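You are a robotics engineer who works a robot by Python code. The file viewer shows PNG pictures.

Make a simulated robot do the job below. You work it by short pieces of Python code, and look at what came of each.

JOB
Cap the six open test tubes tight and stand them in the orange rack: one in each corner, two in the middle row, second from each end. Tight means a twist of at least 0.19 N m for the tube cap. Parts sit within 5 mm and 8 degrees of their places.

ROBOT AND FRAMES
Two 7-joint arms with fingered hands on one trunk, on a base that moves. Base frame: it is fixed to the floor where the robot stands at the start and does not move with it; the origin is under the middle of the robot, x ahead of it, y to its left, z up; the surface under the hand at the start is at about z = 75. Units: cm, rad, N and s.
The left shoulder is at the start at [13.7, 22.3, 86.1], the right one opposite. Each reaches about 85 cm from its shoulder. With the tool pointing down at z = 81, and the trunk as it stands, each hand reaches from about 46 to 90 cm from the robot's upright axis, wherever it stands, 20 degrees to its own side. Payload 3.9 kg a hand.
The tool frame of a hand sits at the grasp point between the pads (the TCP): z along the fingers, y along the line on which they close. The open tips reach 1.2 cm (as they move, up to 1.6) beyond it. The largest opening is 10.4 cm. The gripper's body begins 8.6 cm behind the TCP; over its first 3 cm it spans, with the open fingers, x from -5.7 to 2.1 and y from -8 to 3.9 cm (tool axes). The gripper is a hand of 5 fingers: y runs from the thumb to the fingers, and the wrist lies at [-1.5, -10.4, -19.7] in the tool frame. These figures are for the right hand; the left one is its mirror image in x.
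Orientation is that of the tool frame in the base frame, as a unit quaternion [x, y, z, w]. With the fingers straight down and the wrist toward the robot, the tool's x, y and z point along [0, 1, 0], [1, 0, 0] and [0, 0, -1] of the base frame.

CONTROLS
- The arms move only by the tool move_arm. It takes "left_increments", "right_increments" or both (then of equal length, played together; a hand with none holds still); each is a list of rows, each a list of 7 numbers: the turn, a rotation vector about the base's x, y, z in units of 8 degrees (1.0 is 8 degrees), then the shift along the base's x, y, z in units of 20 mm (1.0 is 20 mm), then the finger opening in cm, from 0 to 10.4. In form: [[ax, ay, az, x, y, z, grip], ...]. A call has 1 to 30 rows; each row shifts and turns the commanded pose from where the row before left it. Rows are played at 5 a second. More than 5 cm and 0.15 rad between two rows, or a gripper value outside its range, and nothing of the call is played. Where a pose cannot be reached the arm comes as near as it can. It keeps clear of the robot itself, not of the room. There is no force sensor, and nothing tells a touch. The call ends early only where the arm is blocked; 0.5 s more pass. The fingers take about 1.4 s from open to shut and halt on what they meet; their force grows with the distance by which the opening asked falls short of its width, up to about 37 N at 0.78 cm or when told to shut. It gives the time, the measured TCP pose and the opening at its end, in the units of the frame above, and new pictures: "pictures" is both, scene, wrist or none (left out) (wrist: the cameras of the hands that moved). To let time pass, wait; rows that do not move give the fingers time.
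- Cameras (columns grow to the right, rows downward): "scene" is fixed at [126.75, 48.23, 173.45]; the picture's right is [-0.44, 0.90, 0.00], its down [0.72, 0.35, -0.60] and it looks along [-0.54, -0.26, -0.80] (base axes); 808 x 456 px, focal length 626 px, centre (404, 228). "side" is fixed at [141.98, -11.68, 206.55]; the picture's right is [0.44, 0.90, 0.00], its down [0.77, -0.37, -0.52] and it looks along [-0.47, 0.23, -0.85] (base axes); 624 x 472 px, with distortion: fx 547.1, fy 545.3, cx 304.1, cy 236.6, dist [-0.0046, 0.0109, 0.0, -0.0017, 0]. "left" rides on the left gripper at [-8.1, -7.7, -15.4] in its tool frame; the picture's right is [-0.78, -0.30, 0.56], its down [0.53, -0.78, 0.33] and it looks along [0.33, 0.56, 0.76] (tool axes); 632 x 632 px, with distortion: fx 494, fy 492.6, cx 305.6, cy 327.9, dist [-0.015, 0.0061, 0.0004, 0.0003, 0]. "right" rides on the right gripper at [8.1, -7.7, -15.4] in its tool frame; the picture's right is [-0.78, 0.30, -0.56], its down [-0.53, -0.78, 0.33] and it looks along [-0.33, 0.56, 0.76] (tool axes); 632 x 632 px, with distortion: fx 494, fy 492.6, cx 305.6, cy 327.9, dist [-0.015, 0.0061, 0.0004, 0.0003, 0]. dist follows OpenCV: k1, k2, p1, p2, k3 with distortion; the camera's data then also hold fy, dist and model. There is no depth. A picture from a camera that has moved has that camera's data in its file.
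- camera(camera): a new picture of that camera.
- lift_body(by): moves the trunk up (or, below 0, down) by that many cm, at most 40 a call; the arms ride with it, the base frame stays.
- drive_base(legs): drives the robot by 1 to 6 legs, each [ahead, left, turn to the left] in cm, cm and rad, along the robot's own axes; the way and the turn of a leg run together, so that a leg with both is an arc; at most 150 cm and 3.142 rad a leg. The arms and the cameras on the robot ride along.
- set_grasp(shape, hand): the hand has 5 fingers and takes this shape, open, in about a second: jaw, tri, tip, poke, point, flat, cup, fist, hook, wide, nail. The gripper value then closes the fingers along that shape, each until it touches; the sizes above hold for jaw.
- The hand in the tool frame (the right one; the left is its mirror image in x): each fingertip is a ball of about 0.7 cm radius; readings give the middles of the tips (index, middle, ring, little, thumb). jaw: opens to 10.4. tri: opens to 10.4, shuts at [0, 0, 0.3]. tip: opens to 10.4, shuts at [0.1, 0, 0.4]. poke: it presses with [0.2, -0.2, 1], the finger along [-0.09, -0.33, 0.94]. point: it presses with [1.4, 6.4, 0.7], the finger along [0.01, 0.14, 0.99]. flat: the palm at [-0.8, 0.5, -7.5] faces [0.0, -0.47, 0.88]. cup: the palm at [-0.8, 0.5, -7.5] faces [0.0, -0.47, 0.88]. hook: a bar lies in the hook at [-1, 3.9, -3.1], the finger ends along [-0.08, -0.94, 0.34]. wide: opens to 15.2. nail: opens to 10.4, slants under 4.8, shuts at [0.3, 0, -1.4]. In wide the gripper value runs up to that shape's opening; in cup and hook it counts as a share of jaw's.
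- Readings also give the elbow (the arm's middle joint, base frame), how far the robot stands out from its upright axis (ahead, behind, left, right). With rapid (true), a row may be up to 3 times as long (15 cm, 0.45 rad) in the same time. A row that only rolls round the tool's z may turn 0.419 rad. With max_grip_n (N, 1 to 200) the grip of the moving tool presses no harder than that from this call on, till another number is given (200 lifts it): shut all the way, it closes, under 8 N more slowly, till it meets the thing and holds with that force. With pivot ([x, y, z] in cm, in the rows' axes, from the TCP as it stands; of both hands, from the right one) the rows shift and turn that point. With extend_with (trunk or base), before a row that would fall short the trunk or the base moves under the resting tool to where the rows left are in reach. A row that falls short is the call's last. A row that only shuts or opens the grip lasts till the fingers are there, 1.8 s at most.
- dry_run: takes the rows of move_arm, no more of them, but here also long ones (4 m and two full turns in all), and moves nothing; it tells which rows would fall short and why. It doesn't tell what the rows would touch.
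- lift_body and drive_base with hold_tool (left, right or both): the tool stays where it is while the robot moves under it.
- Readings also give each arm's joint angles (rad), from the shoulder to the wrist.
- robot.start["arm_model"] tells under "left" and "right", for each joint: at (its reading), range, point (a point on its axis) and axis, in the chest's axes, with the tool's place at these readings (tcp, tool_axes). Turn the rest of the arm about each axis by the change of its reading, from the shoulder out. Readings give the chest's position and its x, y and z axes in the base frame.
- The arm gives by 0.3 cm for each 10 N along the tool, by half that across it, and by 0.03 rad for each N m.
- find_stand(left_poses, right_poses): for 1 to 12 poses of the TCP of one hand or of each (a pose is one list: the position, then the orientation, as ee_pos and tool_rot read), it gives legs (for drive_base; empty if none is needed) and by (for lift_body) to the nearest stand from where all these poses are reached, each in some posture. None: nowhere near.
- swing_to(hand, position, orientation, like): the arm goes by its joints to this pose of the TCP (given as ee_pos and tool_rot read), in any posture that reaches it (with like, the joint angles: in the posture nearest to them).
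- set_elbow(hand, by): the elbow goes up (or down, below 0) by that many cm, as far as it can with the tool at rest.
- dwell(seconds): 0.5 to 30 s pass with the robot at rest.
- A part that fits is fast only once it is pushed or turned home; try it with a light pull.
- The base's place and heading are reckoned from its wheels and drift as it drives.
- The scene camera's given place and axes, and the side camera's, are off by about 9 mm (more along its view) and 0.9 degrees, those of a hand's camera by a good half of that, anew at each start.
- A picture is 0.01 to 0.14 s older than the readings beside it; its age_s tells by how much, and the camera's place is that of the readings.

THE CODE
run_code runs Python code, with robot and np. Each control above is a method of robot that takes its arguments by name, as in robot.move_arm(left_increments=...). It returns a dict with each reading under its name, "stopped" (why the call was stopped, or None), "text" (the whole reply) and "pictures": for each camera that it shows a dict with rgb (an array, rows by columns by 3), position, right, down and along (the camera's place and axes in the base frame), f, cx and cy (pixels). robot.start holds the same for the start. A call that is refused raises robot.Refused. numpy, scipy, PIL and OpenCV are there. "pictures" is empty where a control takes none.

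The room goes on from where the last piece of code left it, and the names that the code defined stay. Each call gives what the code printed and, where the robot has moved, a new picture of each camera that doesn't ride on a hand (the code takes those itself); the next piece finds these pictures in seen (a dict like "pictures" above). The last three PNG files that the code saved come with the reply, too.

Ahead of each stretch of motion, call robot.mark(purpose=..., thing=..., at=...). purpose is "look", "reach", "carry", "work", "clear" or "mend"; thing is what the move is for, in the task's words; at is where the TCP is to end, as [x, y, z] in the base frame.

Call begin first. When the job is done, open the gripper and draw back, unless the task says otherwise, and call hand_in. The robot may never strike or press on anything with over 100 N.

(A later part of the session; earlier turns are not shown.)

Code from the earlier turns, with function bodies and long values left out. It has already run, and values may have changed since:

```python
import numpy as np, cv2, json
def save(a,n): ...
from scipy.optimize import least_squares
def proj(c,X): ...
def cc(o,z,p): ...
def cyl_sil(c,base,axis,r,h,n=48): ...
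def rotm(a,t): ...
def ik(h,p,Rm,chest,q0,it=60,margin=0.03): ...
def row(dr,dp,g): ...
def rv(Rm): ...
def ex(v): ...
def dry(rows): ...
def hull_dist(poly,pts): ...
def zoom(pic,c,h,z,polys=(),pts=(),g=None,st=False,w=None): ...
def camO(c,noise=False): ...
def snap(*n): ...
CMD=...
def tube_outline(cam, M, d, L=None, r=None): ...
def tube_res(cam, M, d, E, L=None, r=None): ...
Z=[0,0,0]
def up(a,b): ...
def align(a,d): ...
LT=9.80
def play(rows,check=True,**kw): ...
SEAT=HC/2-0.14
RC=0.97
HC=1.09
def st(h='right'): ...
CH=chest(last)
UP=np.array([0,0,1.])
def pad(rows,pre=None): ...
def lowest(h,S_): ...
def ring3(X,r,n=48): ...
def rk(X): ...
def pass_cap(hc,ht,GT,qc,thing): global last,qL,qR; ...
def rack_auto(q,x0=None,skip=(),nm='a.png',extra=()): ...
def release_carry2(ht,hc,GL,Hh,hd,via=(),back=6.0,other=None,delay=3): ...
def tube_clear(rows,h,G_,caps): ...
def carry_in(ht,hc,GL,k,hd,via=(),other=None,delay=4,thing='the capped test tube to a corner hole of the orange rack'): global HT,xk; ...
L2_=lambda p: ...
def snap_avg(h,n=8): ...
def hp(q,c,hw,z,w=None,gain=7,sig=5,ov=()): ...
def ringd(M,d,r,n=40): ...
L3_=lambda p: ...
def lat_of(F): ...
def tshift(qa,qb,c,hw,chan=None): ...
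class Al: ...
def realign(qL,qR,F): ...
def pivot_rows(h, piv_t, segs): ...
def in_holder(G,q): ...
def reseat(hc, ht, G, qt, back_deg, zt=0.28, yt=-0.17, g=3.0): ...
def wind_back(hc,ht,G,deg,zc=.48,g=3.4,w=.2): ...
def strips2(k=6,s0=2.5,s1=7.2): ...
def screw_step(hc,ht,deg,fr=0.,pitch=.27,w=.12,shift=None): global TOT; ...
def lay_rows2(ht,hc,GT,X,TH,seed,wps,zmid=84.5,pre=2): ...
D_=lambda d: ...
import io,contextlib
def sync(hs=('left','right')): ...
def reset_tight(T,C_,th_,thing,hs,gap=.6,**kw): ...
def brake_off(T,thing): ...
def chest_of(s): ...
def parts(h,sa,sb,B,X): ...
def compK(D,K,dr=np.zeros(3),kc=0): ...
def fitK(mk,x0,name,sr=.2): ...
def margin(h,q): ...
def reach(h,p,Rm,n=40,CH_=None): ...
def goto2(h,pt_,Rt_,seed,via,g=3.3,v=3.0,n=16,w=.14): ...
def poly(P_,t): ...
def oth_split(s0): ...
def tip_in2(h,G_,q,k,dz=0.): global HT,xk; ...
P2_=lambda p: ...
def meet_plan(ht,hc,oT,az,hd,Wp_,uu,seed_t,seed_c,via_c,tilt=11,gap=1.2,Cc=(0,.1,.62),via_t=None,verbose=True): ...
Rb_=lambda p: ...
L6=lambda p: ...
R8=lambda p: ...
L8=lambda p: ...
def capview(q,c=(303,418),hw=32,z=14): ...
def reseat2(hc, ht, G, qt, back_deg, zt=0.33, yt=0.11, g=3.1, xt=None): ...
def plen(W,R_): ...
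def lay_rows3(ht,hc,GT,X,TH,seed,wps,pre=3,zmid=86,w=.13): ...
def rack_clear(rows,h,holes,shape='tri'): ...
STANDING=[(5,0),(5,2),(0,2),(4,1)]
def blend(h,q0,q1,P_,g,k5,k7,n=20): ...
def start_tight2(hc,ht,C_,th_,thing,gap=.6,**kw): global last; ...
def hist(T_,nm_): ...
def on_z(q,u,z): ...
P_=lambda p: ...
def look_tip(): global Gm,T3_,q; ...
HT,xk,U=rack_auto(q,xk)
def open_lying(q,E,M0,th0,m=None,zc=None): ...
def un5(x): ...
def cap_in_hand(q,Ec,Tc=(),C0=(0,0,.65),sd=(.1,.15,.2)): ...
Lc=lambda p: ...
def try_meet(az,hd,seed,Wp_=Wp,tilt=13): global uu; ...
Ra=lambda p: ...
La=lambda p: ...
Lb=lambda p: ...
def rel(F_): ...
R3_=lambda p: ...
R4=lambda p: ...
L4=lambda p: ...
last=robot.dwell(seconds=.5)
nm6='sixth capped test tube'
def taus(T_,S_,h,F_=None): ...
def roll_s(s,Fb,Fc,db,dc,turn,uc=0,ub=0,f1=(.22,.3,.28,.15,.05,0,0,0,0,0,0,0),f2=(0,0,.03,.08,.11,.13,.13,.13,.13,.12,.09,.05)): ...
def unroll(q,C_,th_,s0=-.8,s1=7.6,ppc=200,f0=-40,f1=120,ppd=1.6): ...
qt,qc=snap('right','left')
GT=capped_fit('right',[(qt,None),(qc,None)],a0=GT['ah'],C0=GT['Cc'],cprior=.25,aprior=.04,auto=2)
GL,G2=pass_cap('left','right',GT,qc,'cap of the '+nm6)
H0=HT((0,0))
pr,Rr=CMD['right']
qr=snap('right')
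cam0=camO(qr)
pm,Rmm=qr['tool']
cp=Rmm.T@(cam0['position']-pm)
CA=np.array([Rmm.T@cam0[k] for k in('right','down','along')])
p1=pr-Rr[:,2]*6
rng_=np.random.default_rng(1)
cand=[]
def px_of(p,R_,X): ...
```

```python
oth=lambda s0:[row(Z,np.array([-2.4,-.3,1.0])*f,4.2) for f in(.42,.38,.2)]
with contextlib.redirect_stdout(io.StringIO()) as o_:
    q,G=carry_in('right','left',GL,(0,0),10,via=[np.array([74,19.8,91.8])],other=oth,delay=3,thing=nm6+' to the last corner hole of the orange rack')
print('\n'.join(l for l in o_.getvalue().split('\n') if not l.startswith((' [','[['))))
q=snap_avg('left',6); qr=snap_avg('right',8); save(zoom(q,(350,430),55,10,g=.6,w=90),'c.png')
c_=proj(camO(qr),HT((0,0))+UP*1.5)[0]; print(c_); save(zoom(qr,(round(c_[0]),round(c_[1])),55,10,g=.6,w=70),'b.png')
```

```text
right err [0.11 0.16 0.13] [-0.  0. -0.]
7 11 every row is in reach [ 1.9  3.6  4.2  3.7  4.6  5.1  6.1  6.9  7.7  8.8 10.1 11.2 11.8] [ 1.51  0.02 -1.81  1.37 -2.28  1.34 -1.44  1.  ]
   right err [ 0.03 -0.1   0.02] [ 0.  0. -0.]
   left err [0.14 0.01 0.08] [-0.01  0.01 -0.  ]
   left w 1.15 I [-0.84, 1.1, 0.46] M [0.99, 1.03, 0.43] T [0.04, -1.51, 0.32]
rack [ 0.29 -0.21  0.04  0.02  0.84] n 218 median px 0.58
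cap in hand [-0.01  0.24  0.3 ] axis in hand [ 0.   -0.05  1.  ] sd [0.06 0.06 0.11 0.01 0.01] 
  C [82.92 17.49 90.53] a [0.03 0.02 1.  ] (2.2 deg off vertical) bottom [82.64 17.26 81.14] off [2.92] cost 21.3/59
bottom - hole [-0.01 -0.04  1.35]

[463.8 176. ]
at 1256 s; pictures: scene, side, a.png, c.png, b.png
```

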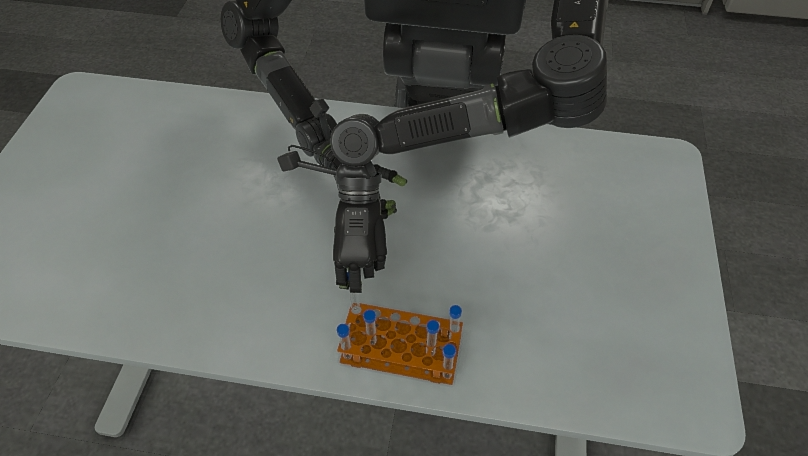

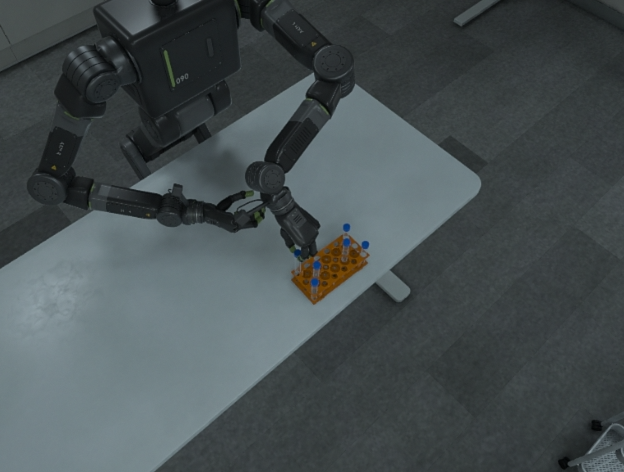

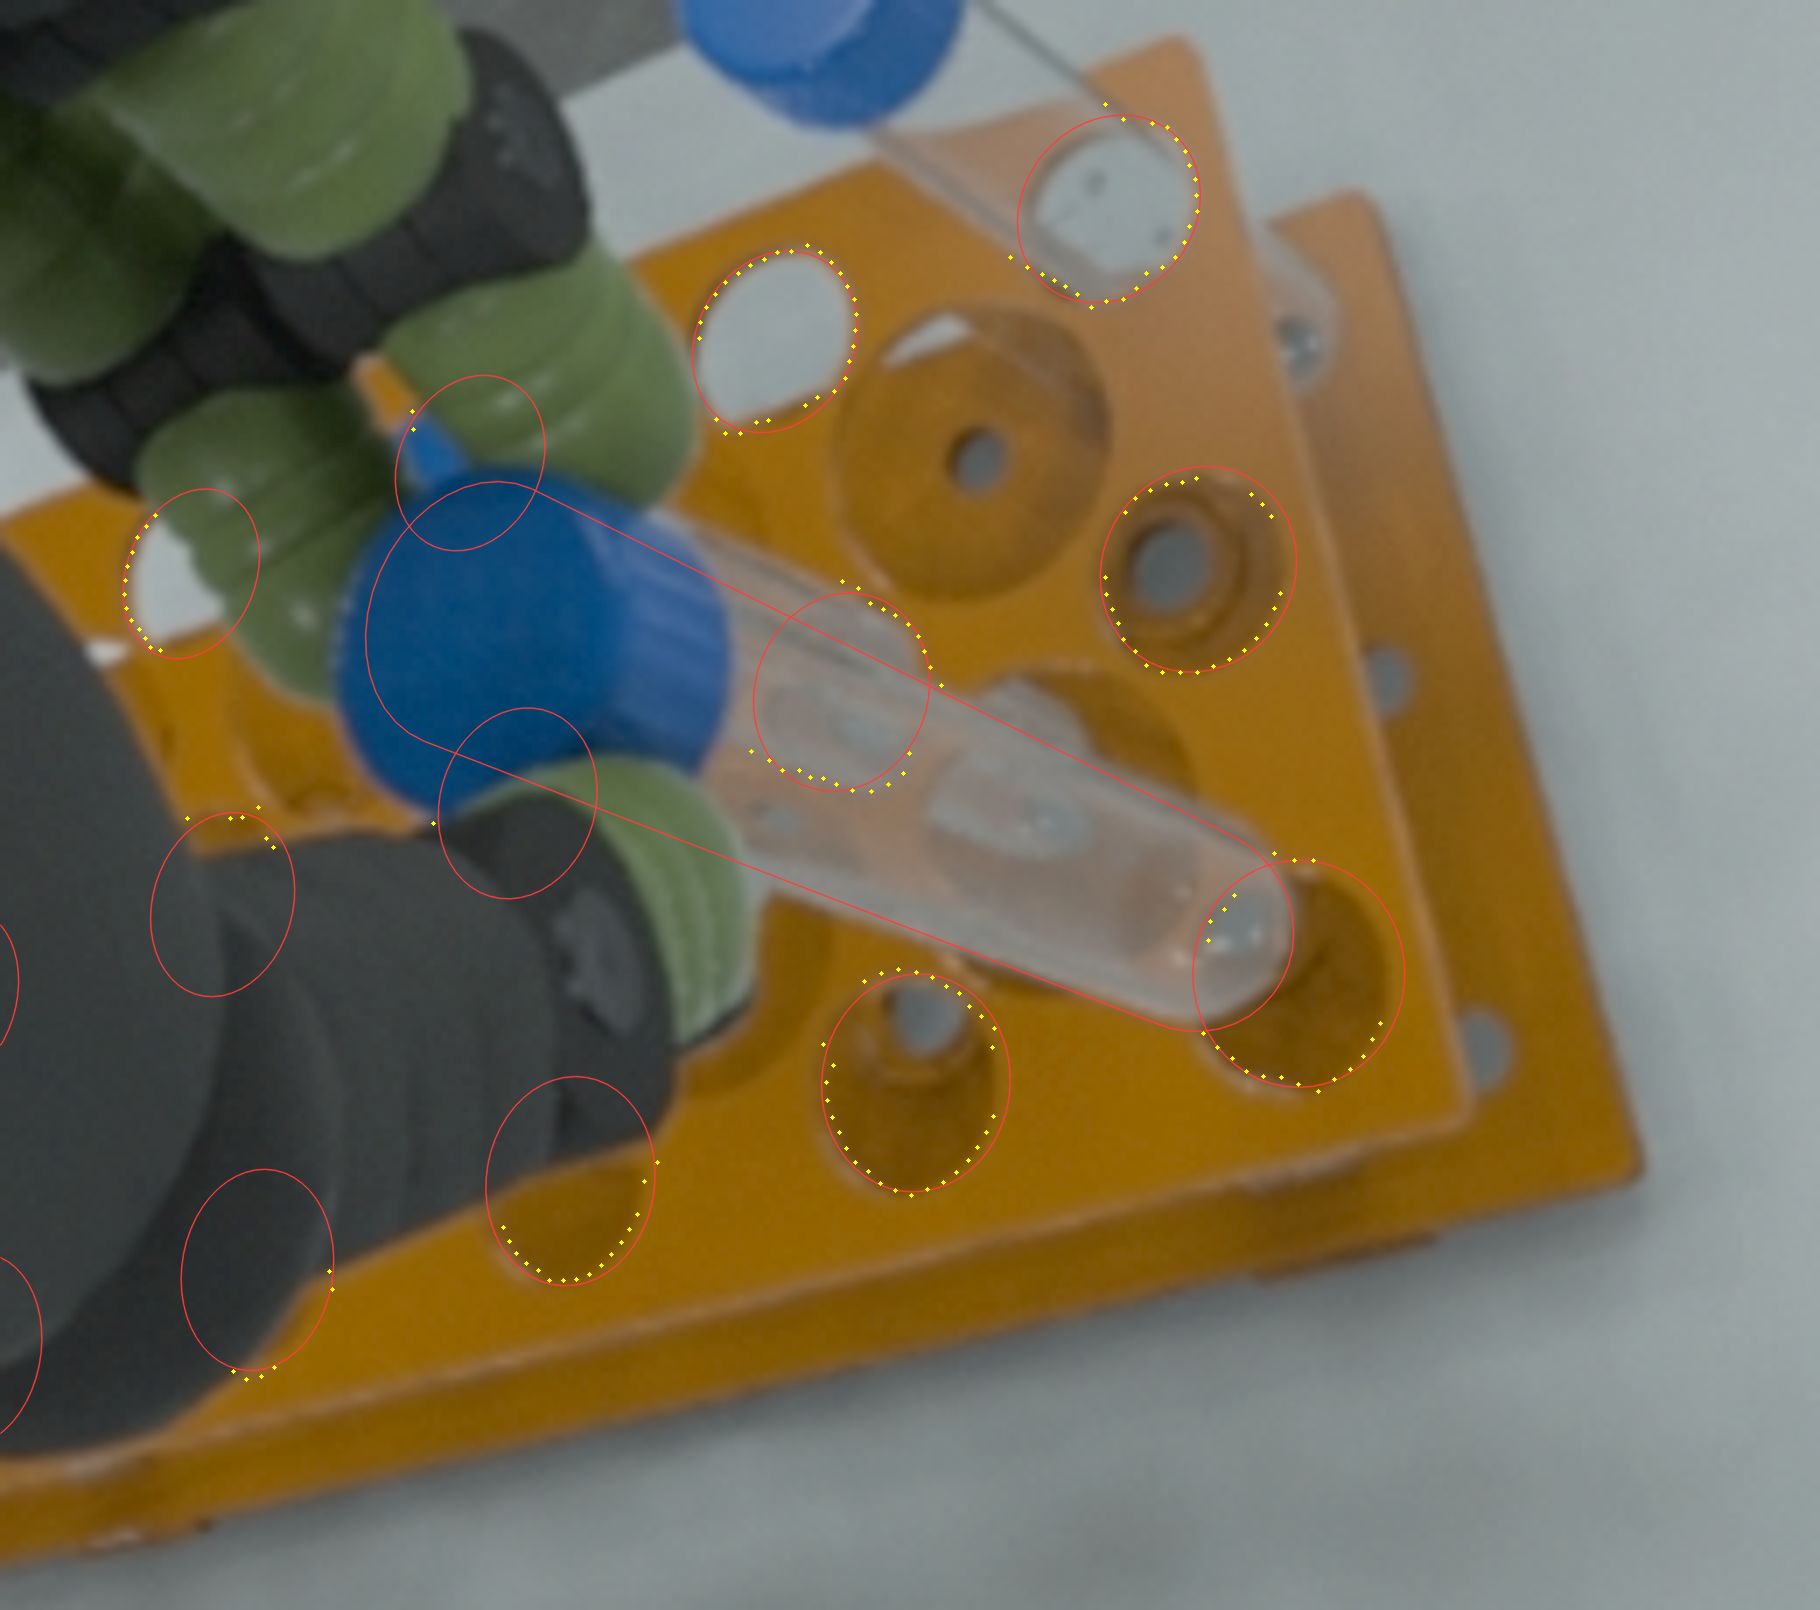

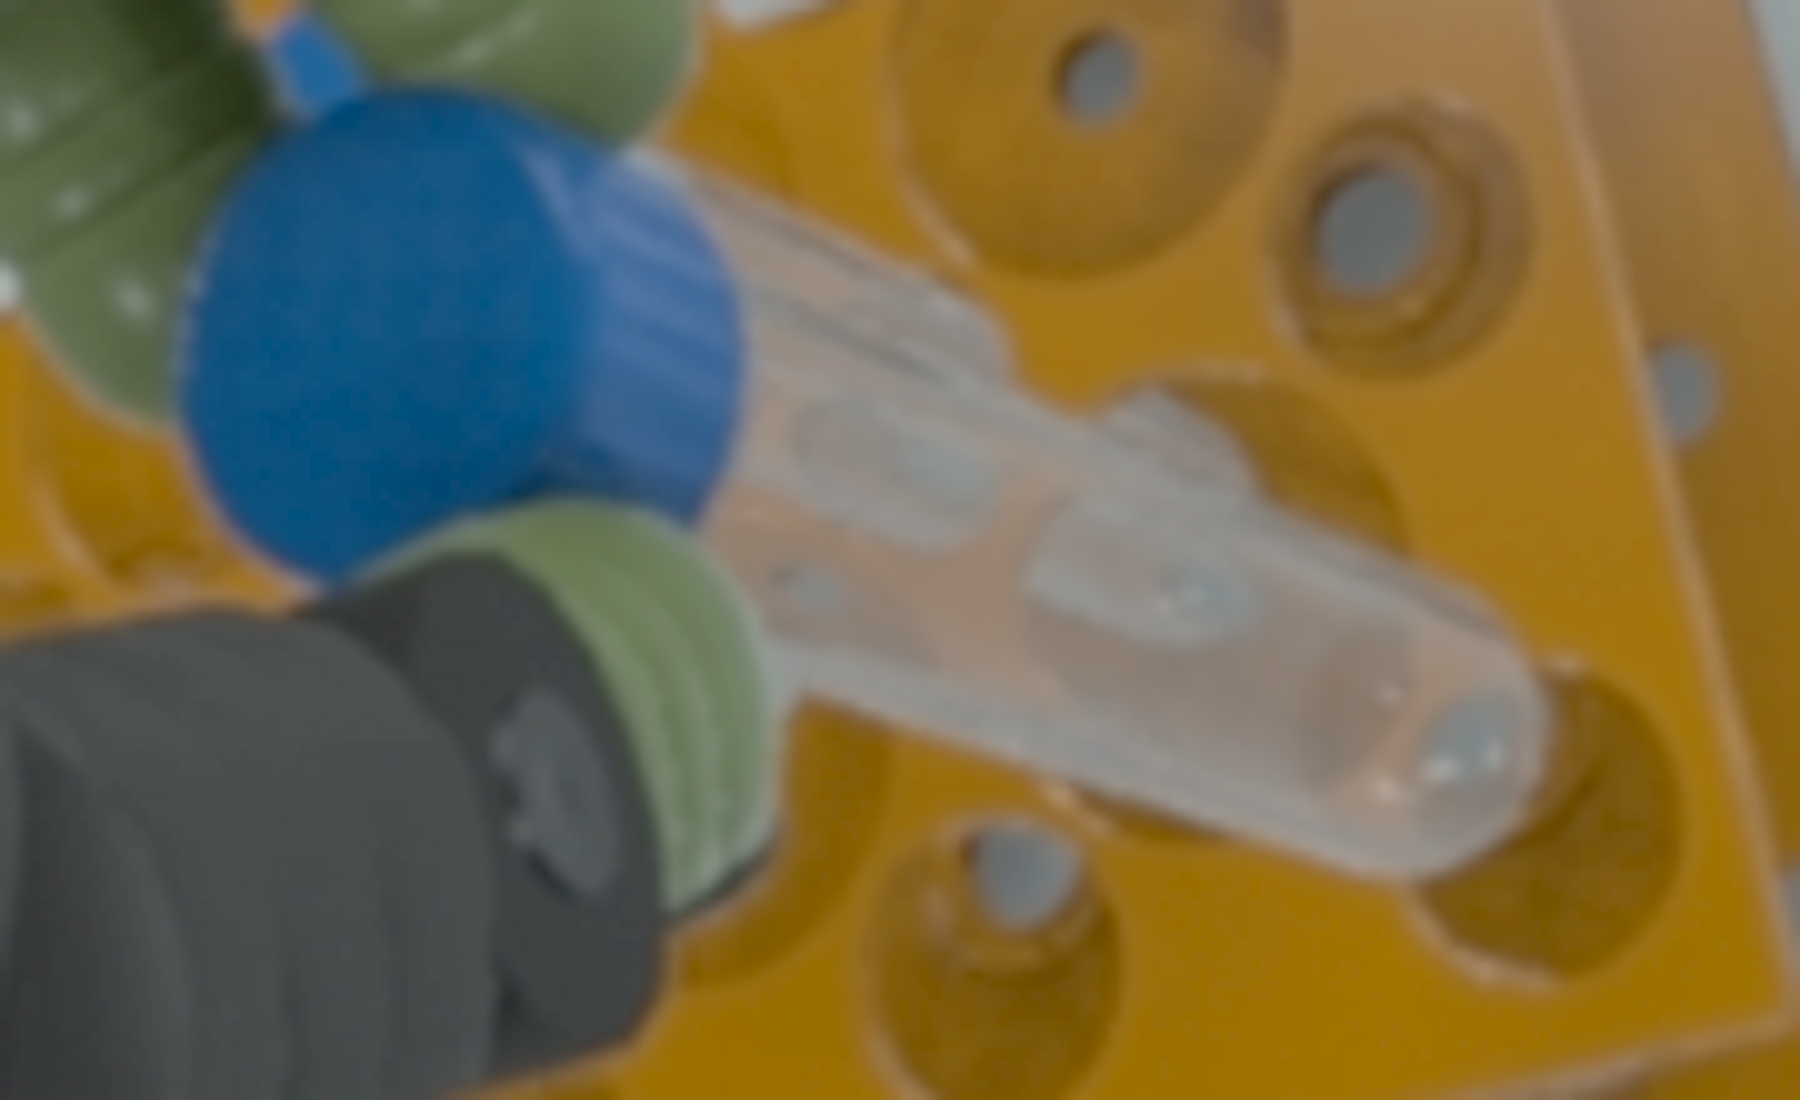

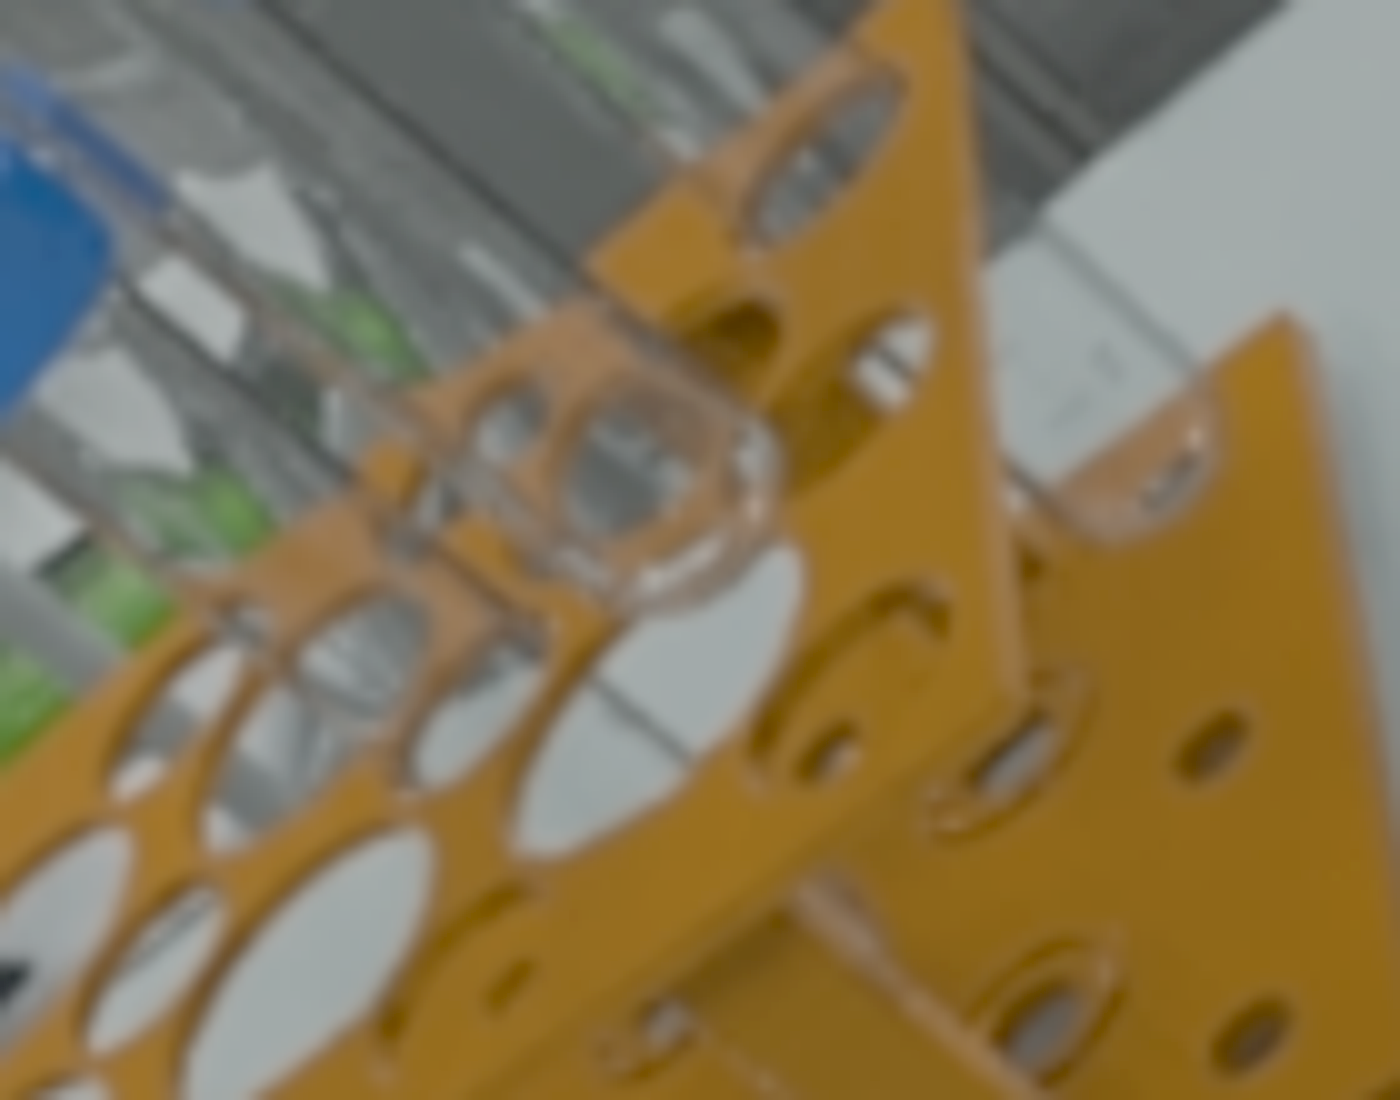

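```python
save(zoom(qr,(468,178),28,22,g=.6,w=34,st=True),'a.png'); save(zoom(q,(402,453),26,22,g=.6,w=36,st=True),'b.png')
```

```text
at 1256 s; pictures: a.png, b.png
```

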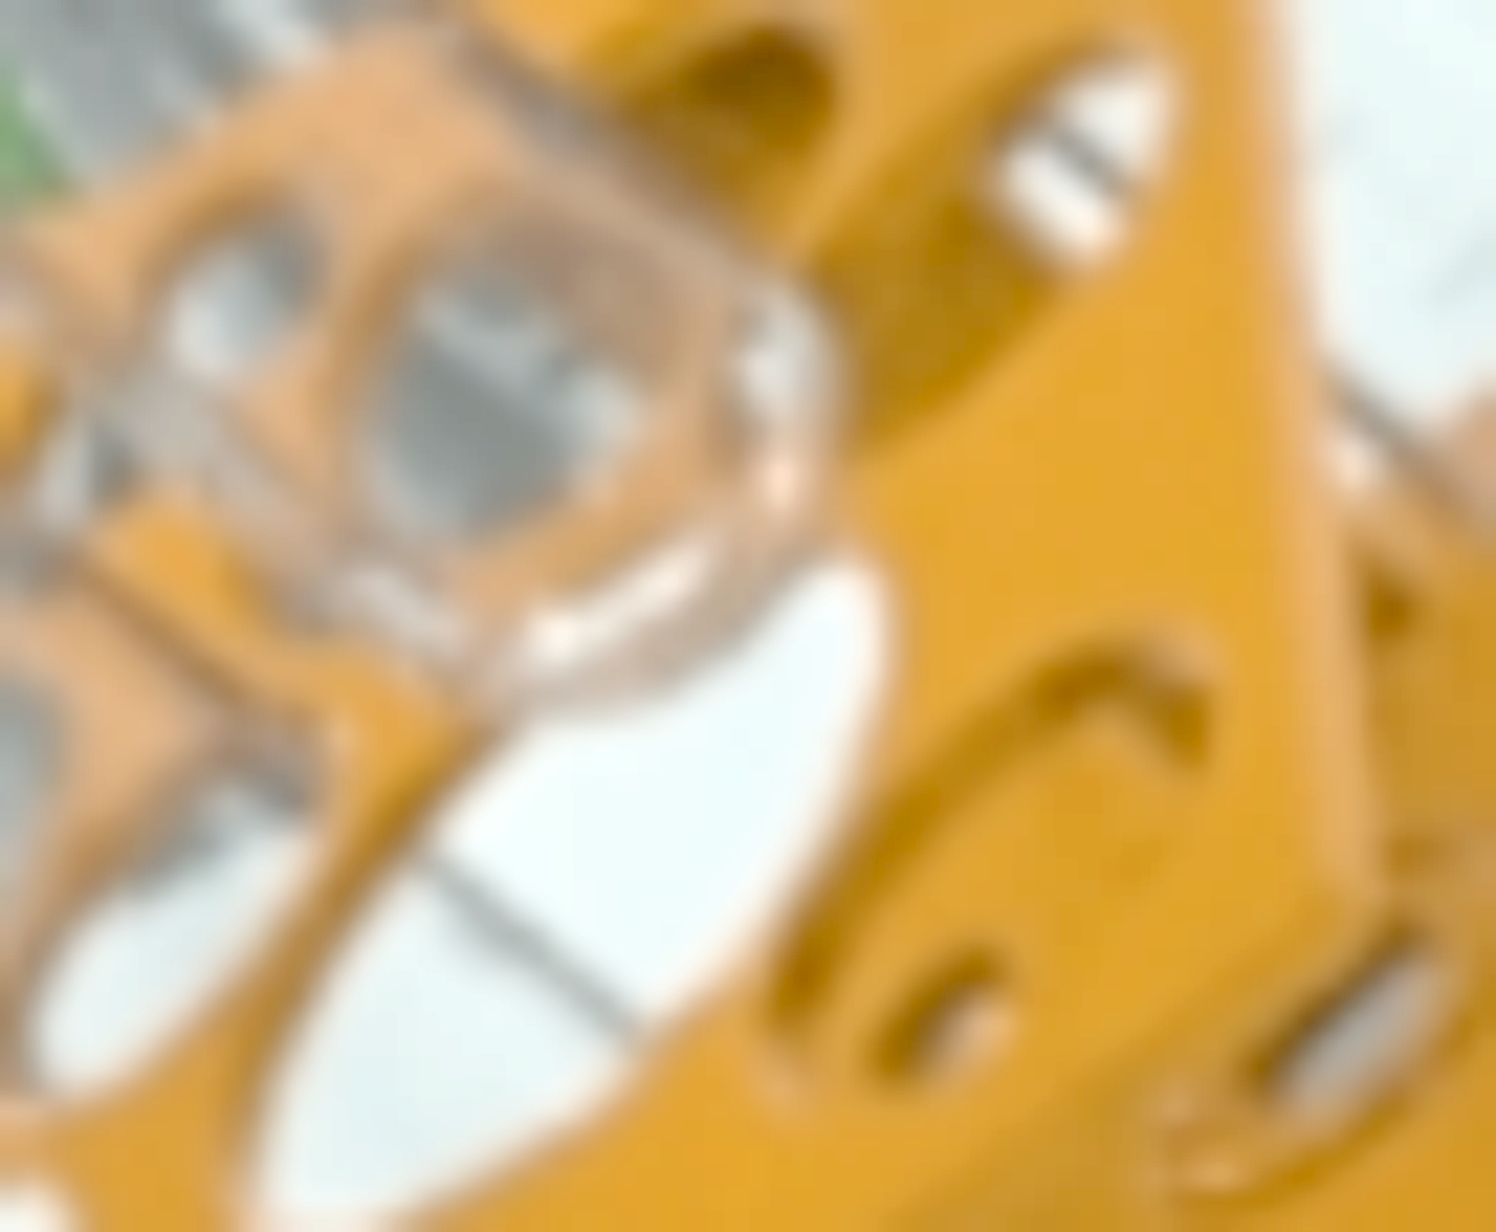

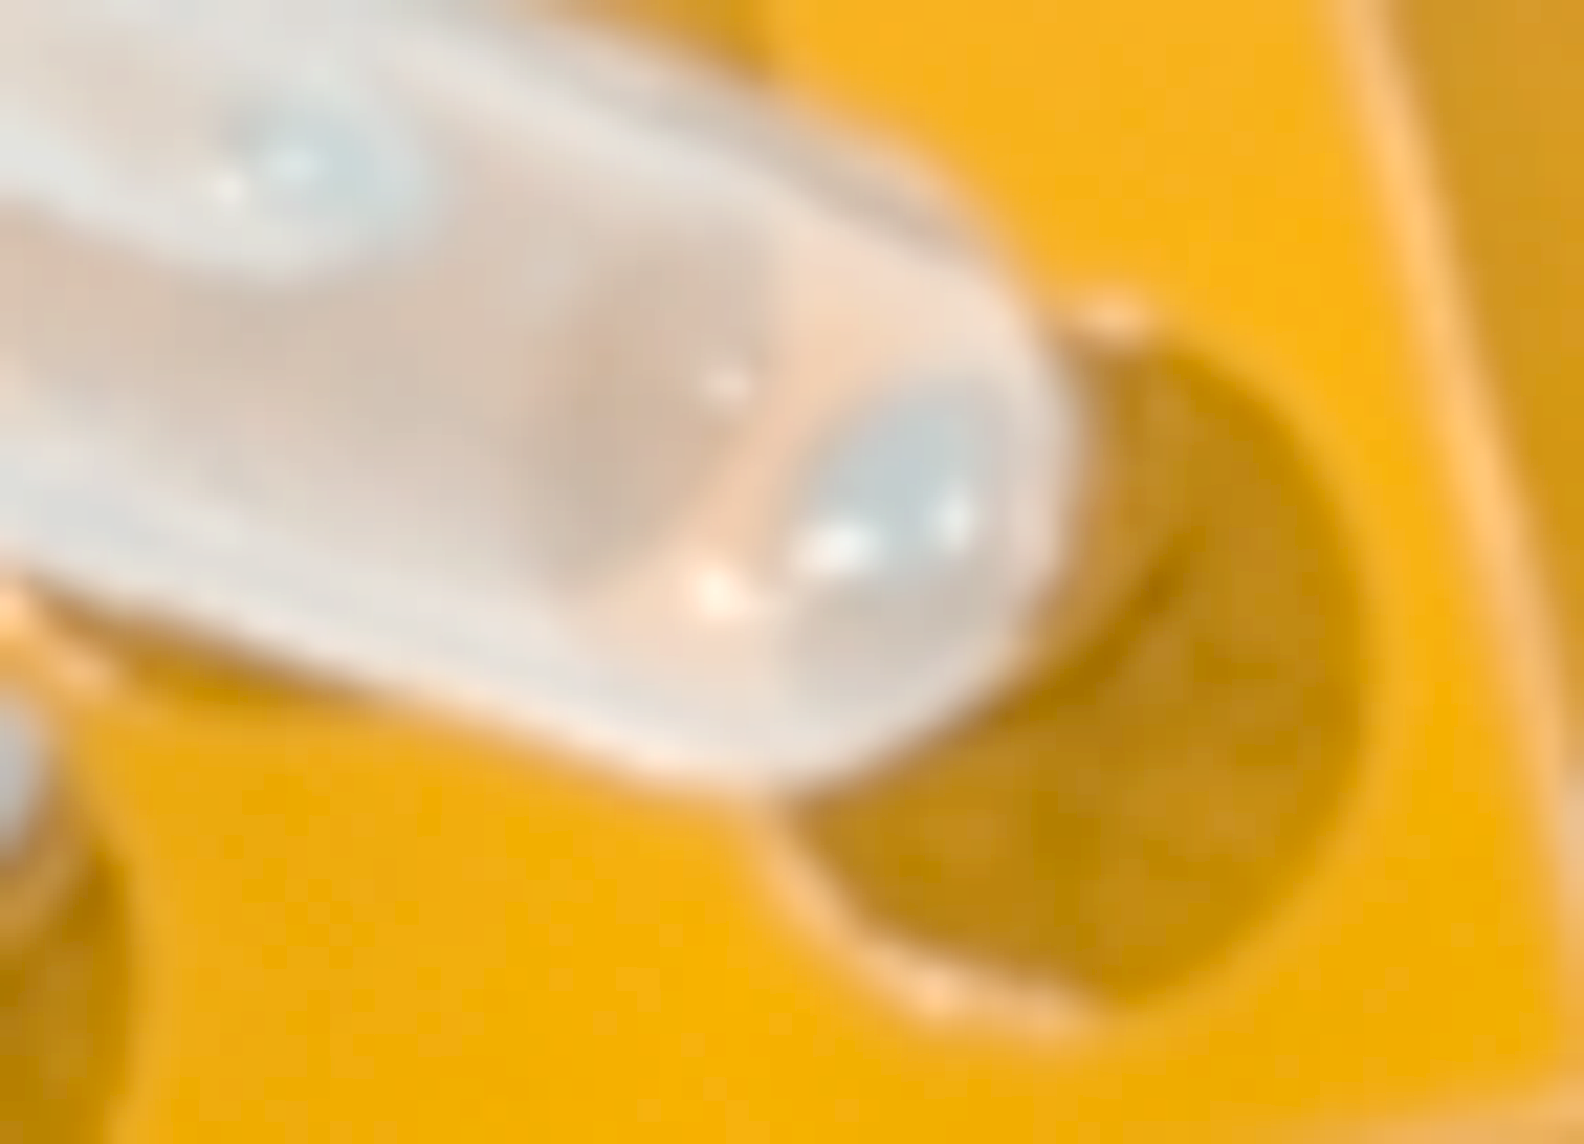

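```python
Lq=lambda p:cc((366,427),22,p); Rq=lambda p:cc((434,150),22,p); Lw=lambda p:cc((260,375),10,p); Rw_=lambda p:cc((394,121),10,p)
EL=np.array([Lq(p) for p in[(30,568),(200,630),(400,695),(560,757),(680,800),(780,803),(880,768),(980,700),(1050,610),(1088,500),(1092,420),(1055,325),(1000,245),(920,160),(800,100),(680,40)]]+[Lw(p) for p in[(830,697),(950,743),(1060,405),(1290,510)]])
EcL=np.array([Lw(p) for p in[(420,86),(340,108),(250,175),(195,290),(180,380),(205,470),(270,555),(690,190),(735,280),(746,370),(728,465)]])
HL=np.array([Lq(p) for p in[(1180,345),(1270,390),(1335,480),(1378,600),(1380,690),(1355,800),(1290,905),(1200,980),(1110,1012),(980,985),(870,935),(790,835)]])
ER=np.array([Rq(p) for p in[(520,45),(640,135),(760,235),(820,300),(850,380),(845,480),(760,630),(680,695),(590,718),(500,710),(420,670),(320,620),(250,560)]])
HR=np.array([Rq(p) for p in[(765,960),(830,830),(920,730),(1020,660),(1110,632),(1185,640),(1220,700),(775,1070),(830,1085)]])
TL,xL,UL=rack_auto(q,xk); TR,xR,UR=rack_auto(qr,xk); print(TL((0,0)),TR((0,0)))
def hole_fit(q_,E,H,r=.84):
    cam=camO(q_); f=lambda x:hull_dist(proj(cam,ring3(np.r_[x,H[2]],r)),E); s=least_squares(f,H[:2],loss='soft_l1',f_scale=.4); return np.r_[s.x,H[2]],s.fun
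hL,rL=hole_fit(q,HL,TL((0,0)),.82); hR,rR=hole_fit(qr,HR,TR((0,0)),.87); print(hL,np.round(rL,1),hR,np.round(rR,1))
def tip2(q,qr,EL,EcL,ER,hL,hR,Cc0=(0,.2,.4)):
    cl,cr=camO(q),camO(qr); p,Rm=q['tool']
    def f(x):
        a=up(*x[3:5]); B=x[:3]; M=B+a*LT; C=M-a*SEAT
        return np.r_[tube_res(cl,M+hL,a,EL,L=LT,r=.755)/.6,tube_res(cr,M+hR,a,ER,L=LT,r=.755)/.6,hull_dist(cyl_sil(cl,C+hL-a*HC/2,a,RC,HC),EcL)/1.0,(Rm.T@(C+hL-p)-Cc0)/.3]
    s=least_squares(f,[0,0,1.3,0,0],loss='soft_l1'); a=up(*s.x[3:5]); sd=np.sqrt(np.diag(np.linalg.inv(s.jac.T@s.jac)))
    print('tip - hole',np.round(s.x[:3],2),'sd',np.round(sd[:3],2),'axis',np.round(a,3),'cap in hand',np.round(Rm.T@(s.x[:3]+hL+a*(LT-SEAT)-p),2),'rms %.2f'%s.fun.std()); return s.x[:3],a
for a_,b_ in((TL((0,0)),TR((0,0))),(hL,hR),(hL,TR((0,0))),(TL((0,0)),hR)): Bt,at=tip2(q,qr,EL,EcL,ER,a_,b_)
Bt,at=tip2(q,qr,EL,EcL,ER,hL,TR((0,0)))
cl,cr=camO(q),camO(qr)
save(zoom(qr,(464,186),50,12,[proj(cr,ring3(TR((i,j)),.87)) for i in range(6) for j in range(3)]+[tube_outline(cr,TR((0,0))+Bt+at*LT,at,L=LT)[0]],list(ER)+list(HR),g=.6,w=65),'a.png')
save(zoom(q,(360,435),55,10,[proj(cl,ring3(TL((i,j)),.87)) for i in range(6) for j in range(3)]+[proj(cl,ring3(hL,.82)),tube_outline(cl,hL+Bt+at*LT,at,L=LT)[0]],list(EL)+list(HL)+list(EcL),g=.6,w=90),'b.png')
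```

```text
rack [ 0.3  -0.19  0.02  0.02  0.84] n 218 median px 0.59
rack [ 0.66  0.05 -0.22  0.01  0.82] n 360 median px 0.45
[82.65 17.32 79.76] [82.94 17.57 79.52]
[82.58 17.36 79.76] [ 0.3  0.6  0.2  0.  -0.1 -0.1 -0.1  0.3  0.5 -0.2  0.3  0.4] [83.13 17.67 79.52] [ 0.   0.2  0.2 -0.1 -0.5 -0.3  0.6 -0.2 -0.3]
tip - hole [ 0.12 -0.06  1.25] sd [0.02 0.02 0.03] axis [0.   0.02 1.  ] cap in hand [-0.    0.08  0.42] rms 0.98
tip - hole [ 0.2  -0.01  1.07] sd [0.02 0.02 0.03] axis [0.01 0.02 1.  ] cap in hand [0.09 0.18 0.6 ] rms 0.76
tip - hole [ 0.19 -0.05  1.18] sd [0.02 0.02 0.03] axis [0.   0.02 1.  ] cap in hand [0.03 0.12 0.49] rms 0.76
tip - hole [ 0.13 -0.01  1.13] sd [0.02 0.02 0.04] axis [0.   0.02 1.  ] cap in hand [0.06 0.14 0.54] rms 0.96
tip - hole [ 0.19 -0.05  1.18] sd [0.02 0.02 0.03] axis [0.   0.02 1.  ] cap in hand [0.03 0.12 0.49] rms 0.76
at 1256 s; pictures: a.png, b.png
```

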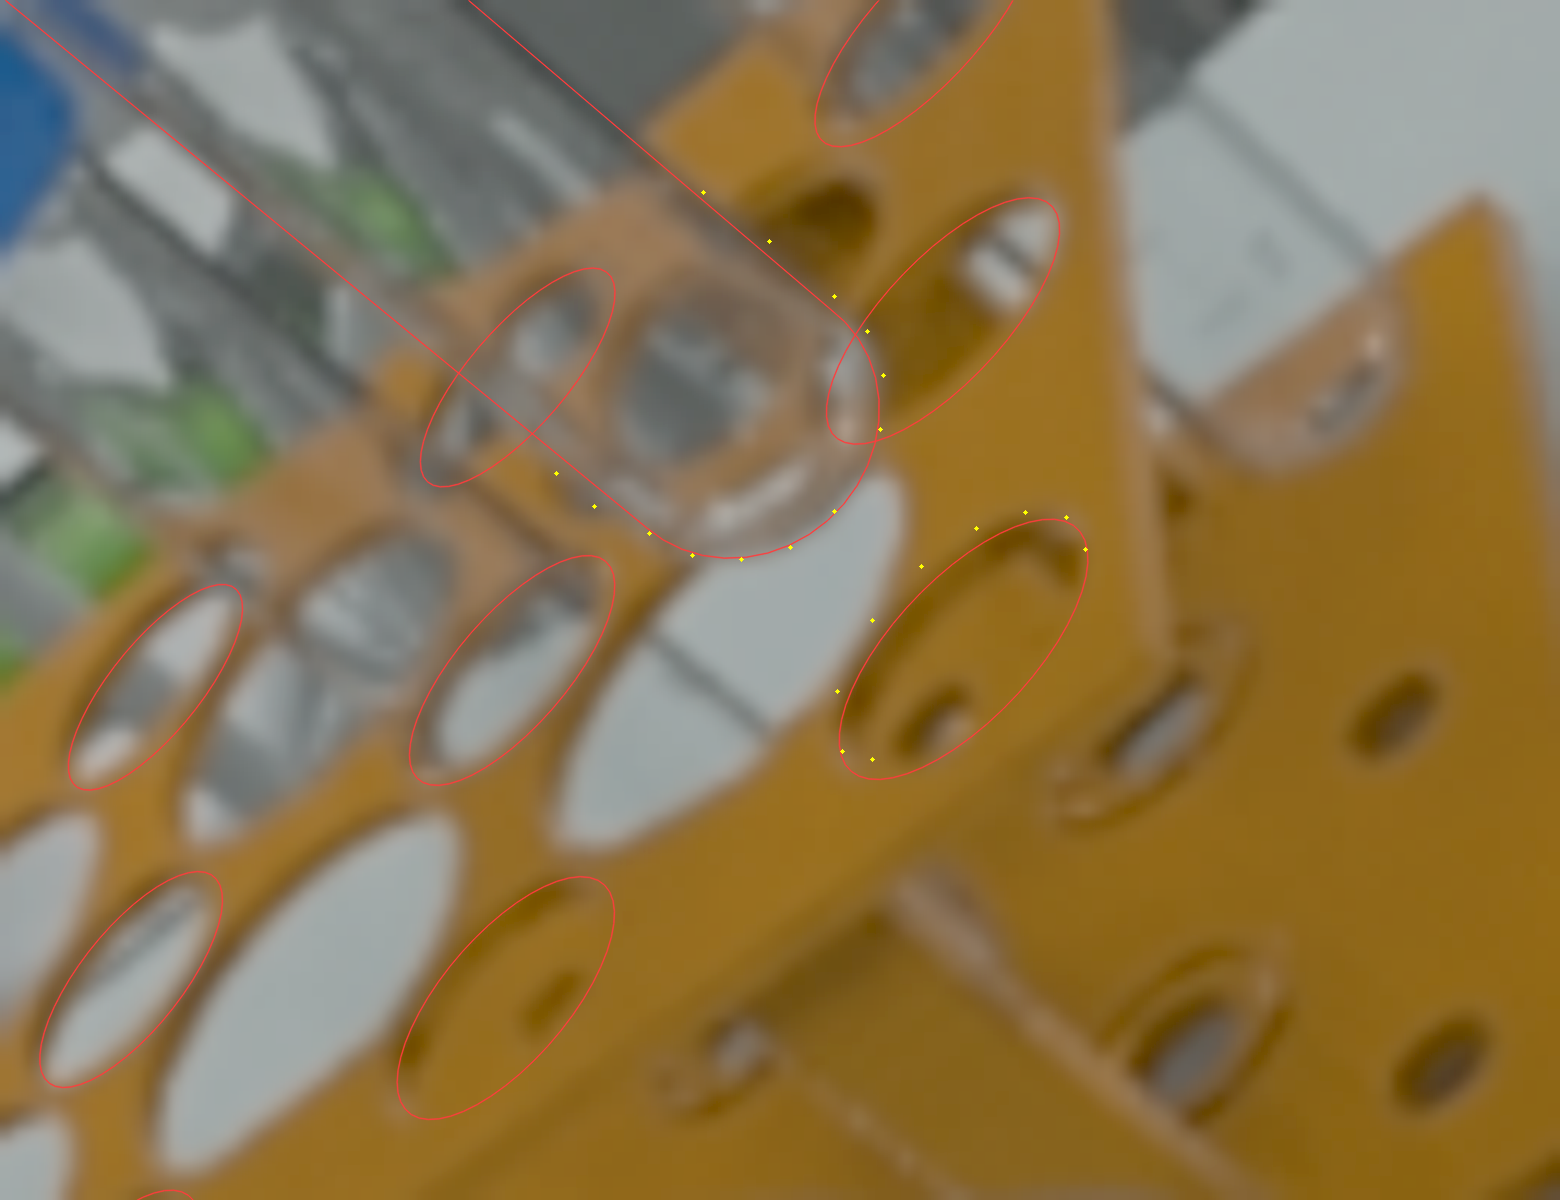

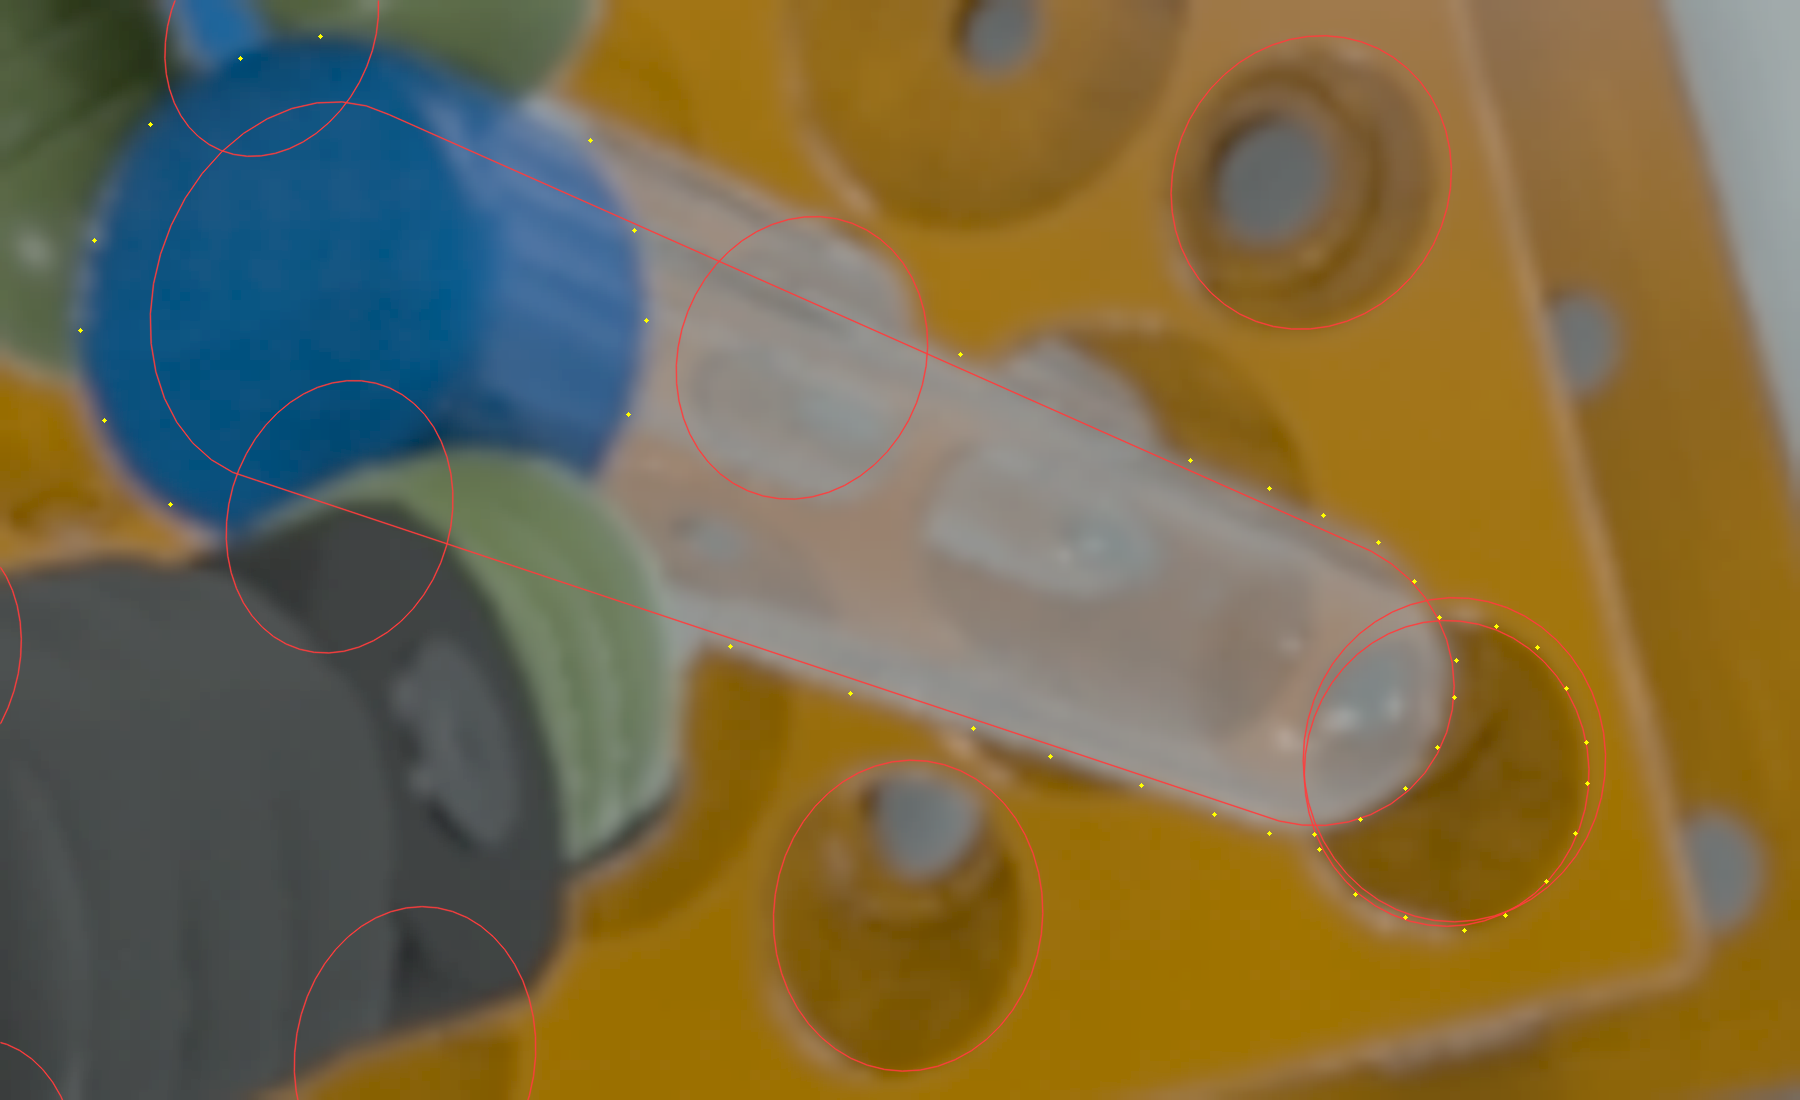

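```python
sync(('left',)); Bt=np.array([.17,-.03,1.16]); p_,R_=q['tool']; Bh=R_.T@(hL+Bt-p_); print(Bh)
v=rv(align(at,UP*1.))*.8; pl,Rl=CMD['left']; d=np.array([0,0,-.2])-Bt+(Rl-ex(v)@Rl)@Bh; print(np.degrees(v),d)
robot.mark(purpose='carry',thing=nm6+' into the corner hole of the orange rack',at=[float(x) for x in pl+d-UP*4])
play({'left':[row(v*f,d*[f,f,g],0) for f,g in((.45,.25),(.4,.35),(.15,.28),(0,.12))]},free=False); st('left')
q1,qr1=q,qr; q=snap_avg('left',6); qr=snap_avg('right',8); print('hand moved',np.round(q['tool'][0]+q['tool'][1]@Bh-(hL+Bt),2))
save(zoom(qr,(478,184),28,22,g=.6,w=34,st=True),'a.png'); save(zoom(q,(402,453),26,22,g=.6,w=36,st=True),'b.png')
```

```text
left bookkeeping off by [0.03 0.02 0.02]
[ 0.02 -0.09  9.91]
[ 0.82 -0.11 -0.  ] [-0.19 -0.11 -1.36]
   left err [-0.04 -0.11 -0.03] [-0. -0. -0.]
   left w 1.15 I [-0.84, 1.1, 0.46] M [0.99, 1.03, 0.43] T [0.04, -1.51, 0.32]
hand moved [-0.19  0.08 -1.37]
at 1257 s; pictures: scene, side, a.png, b.png
```

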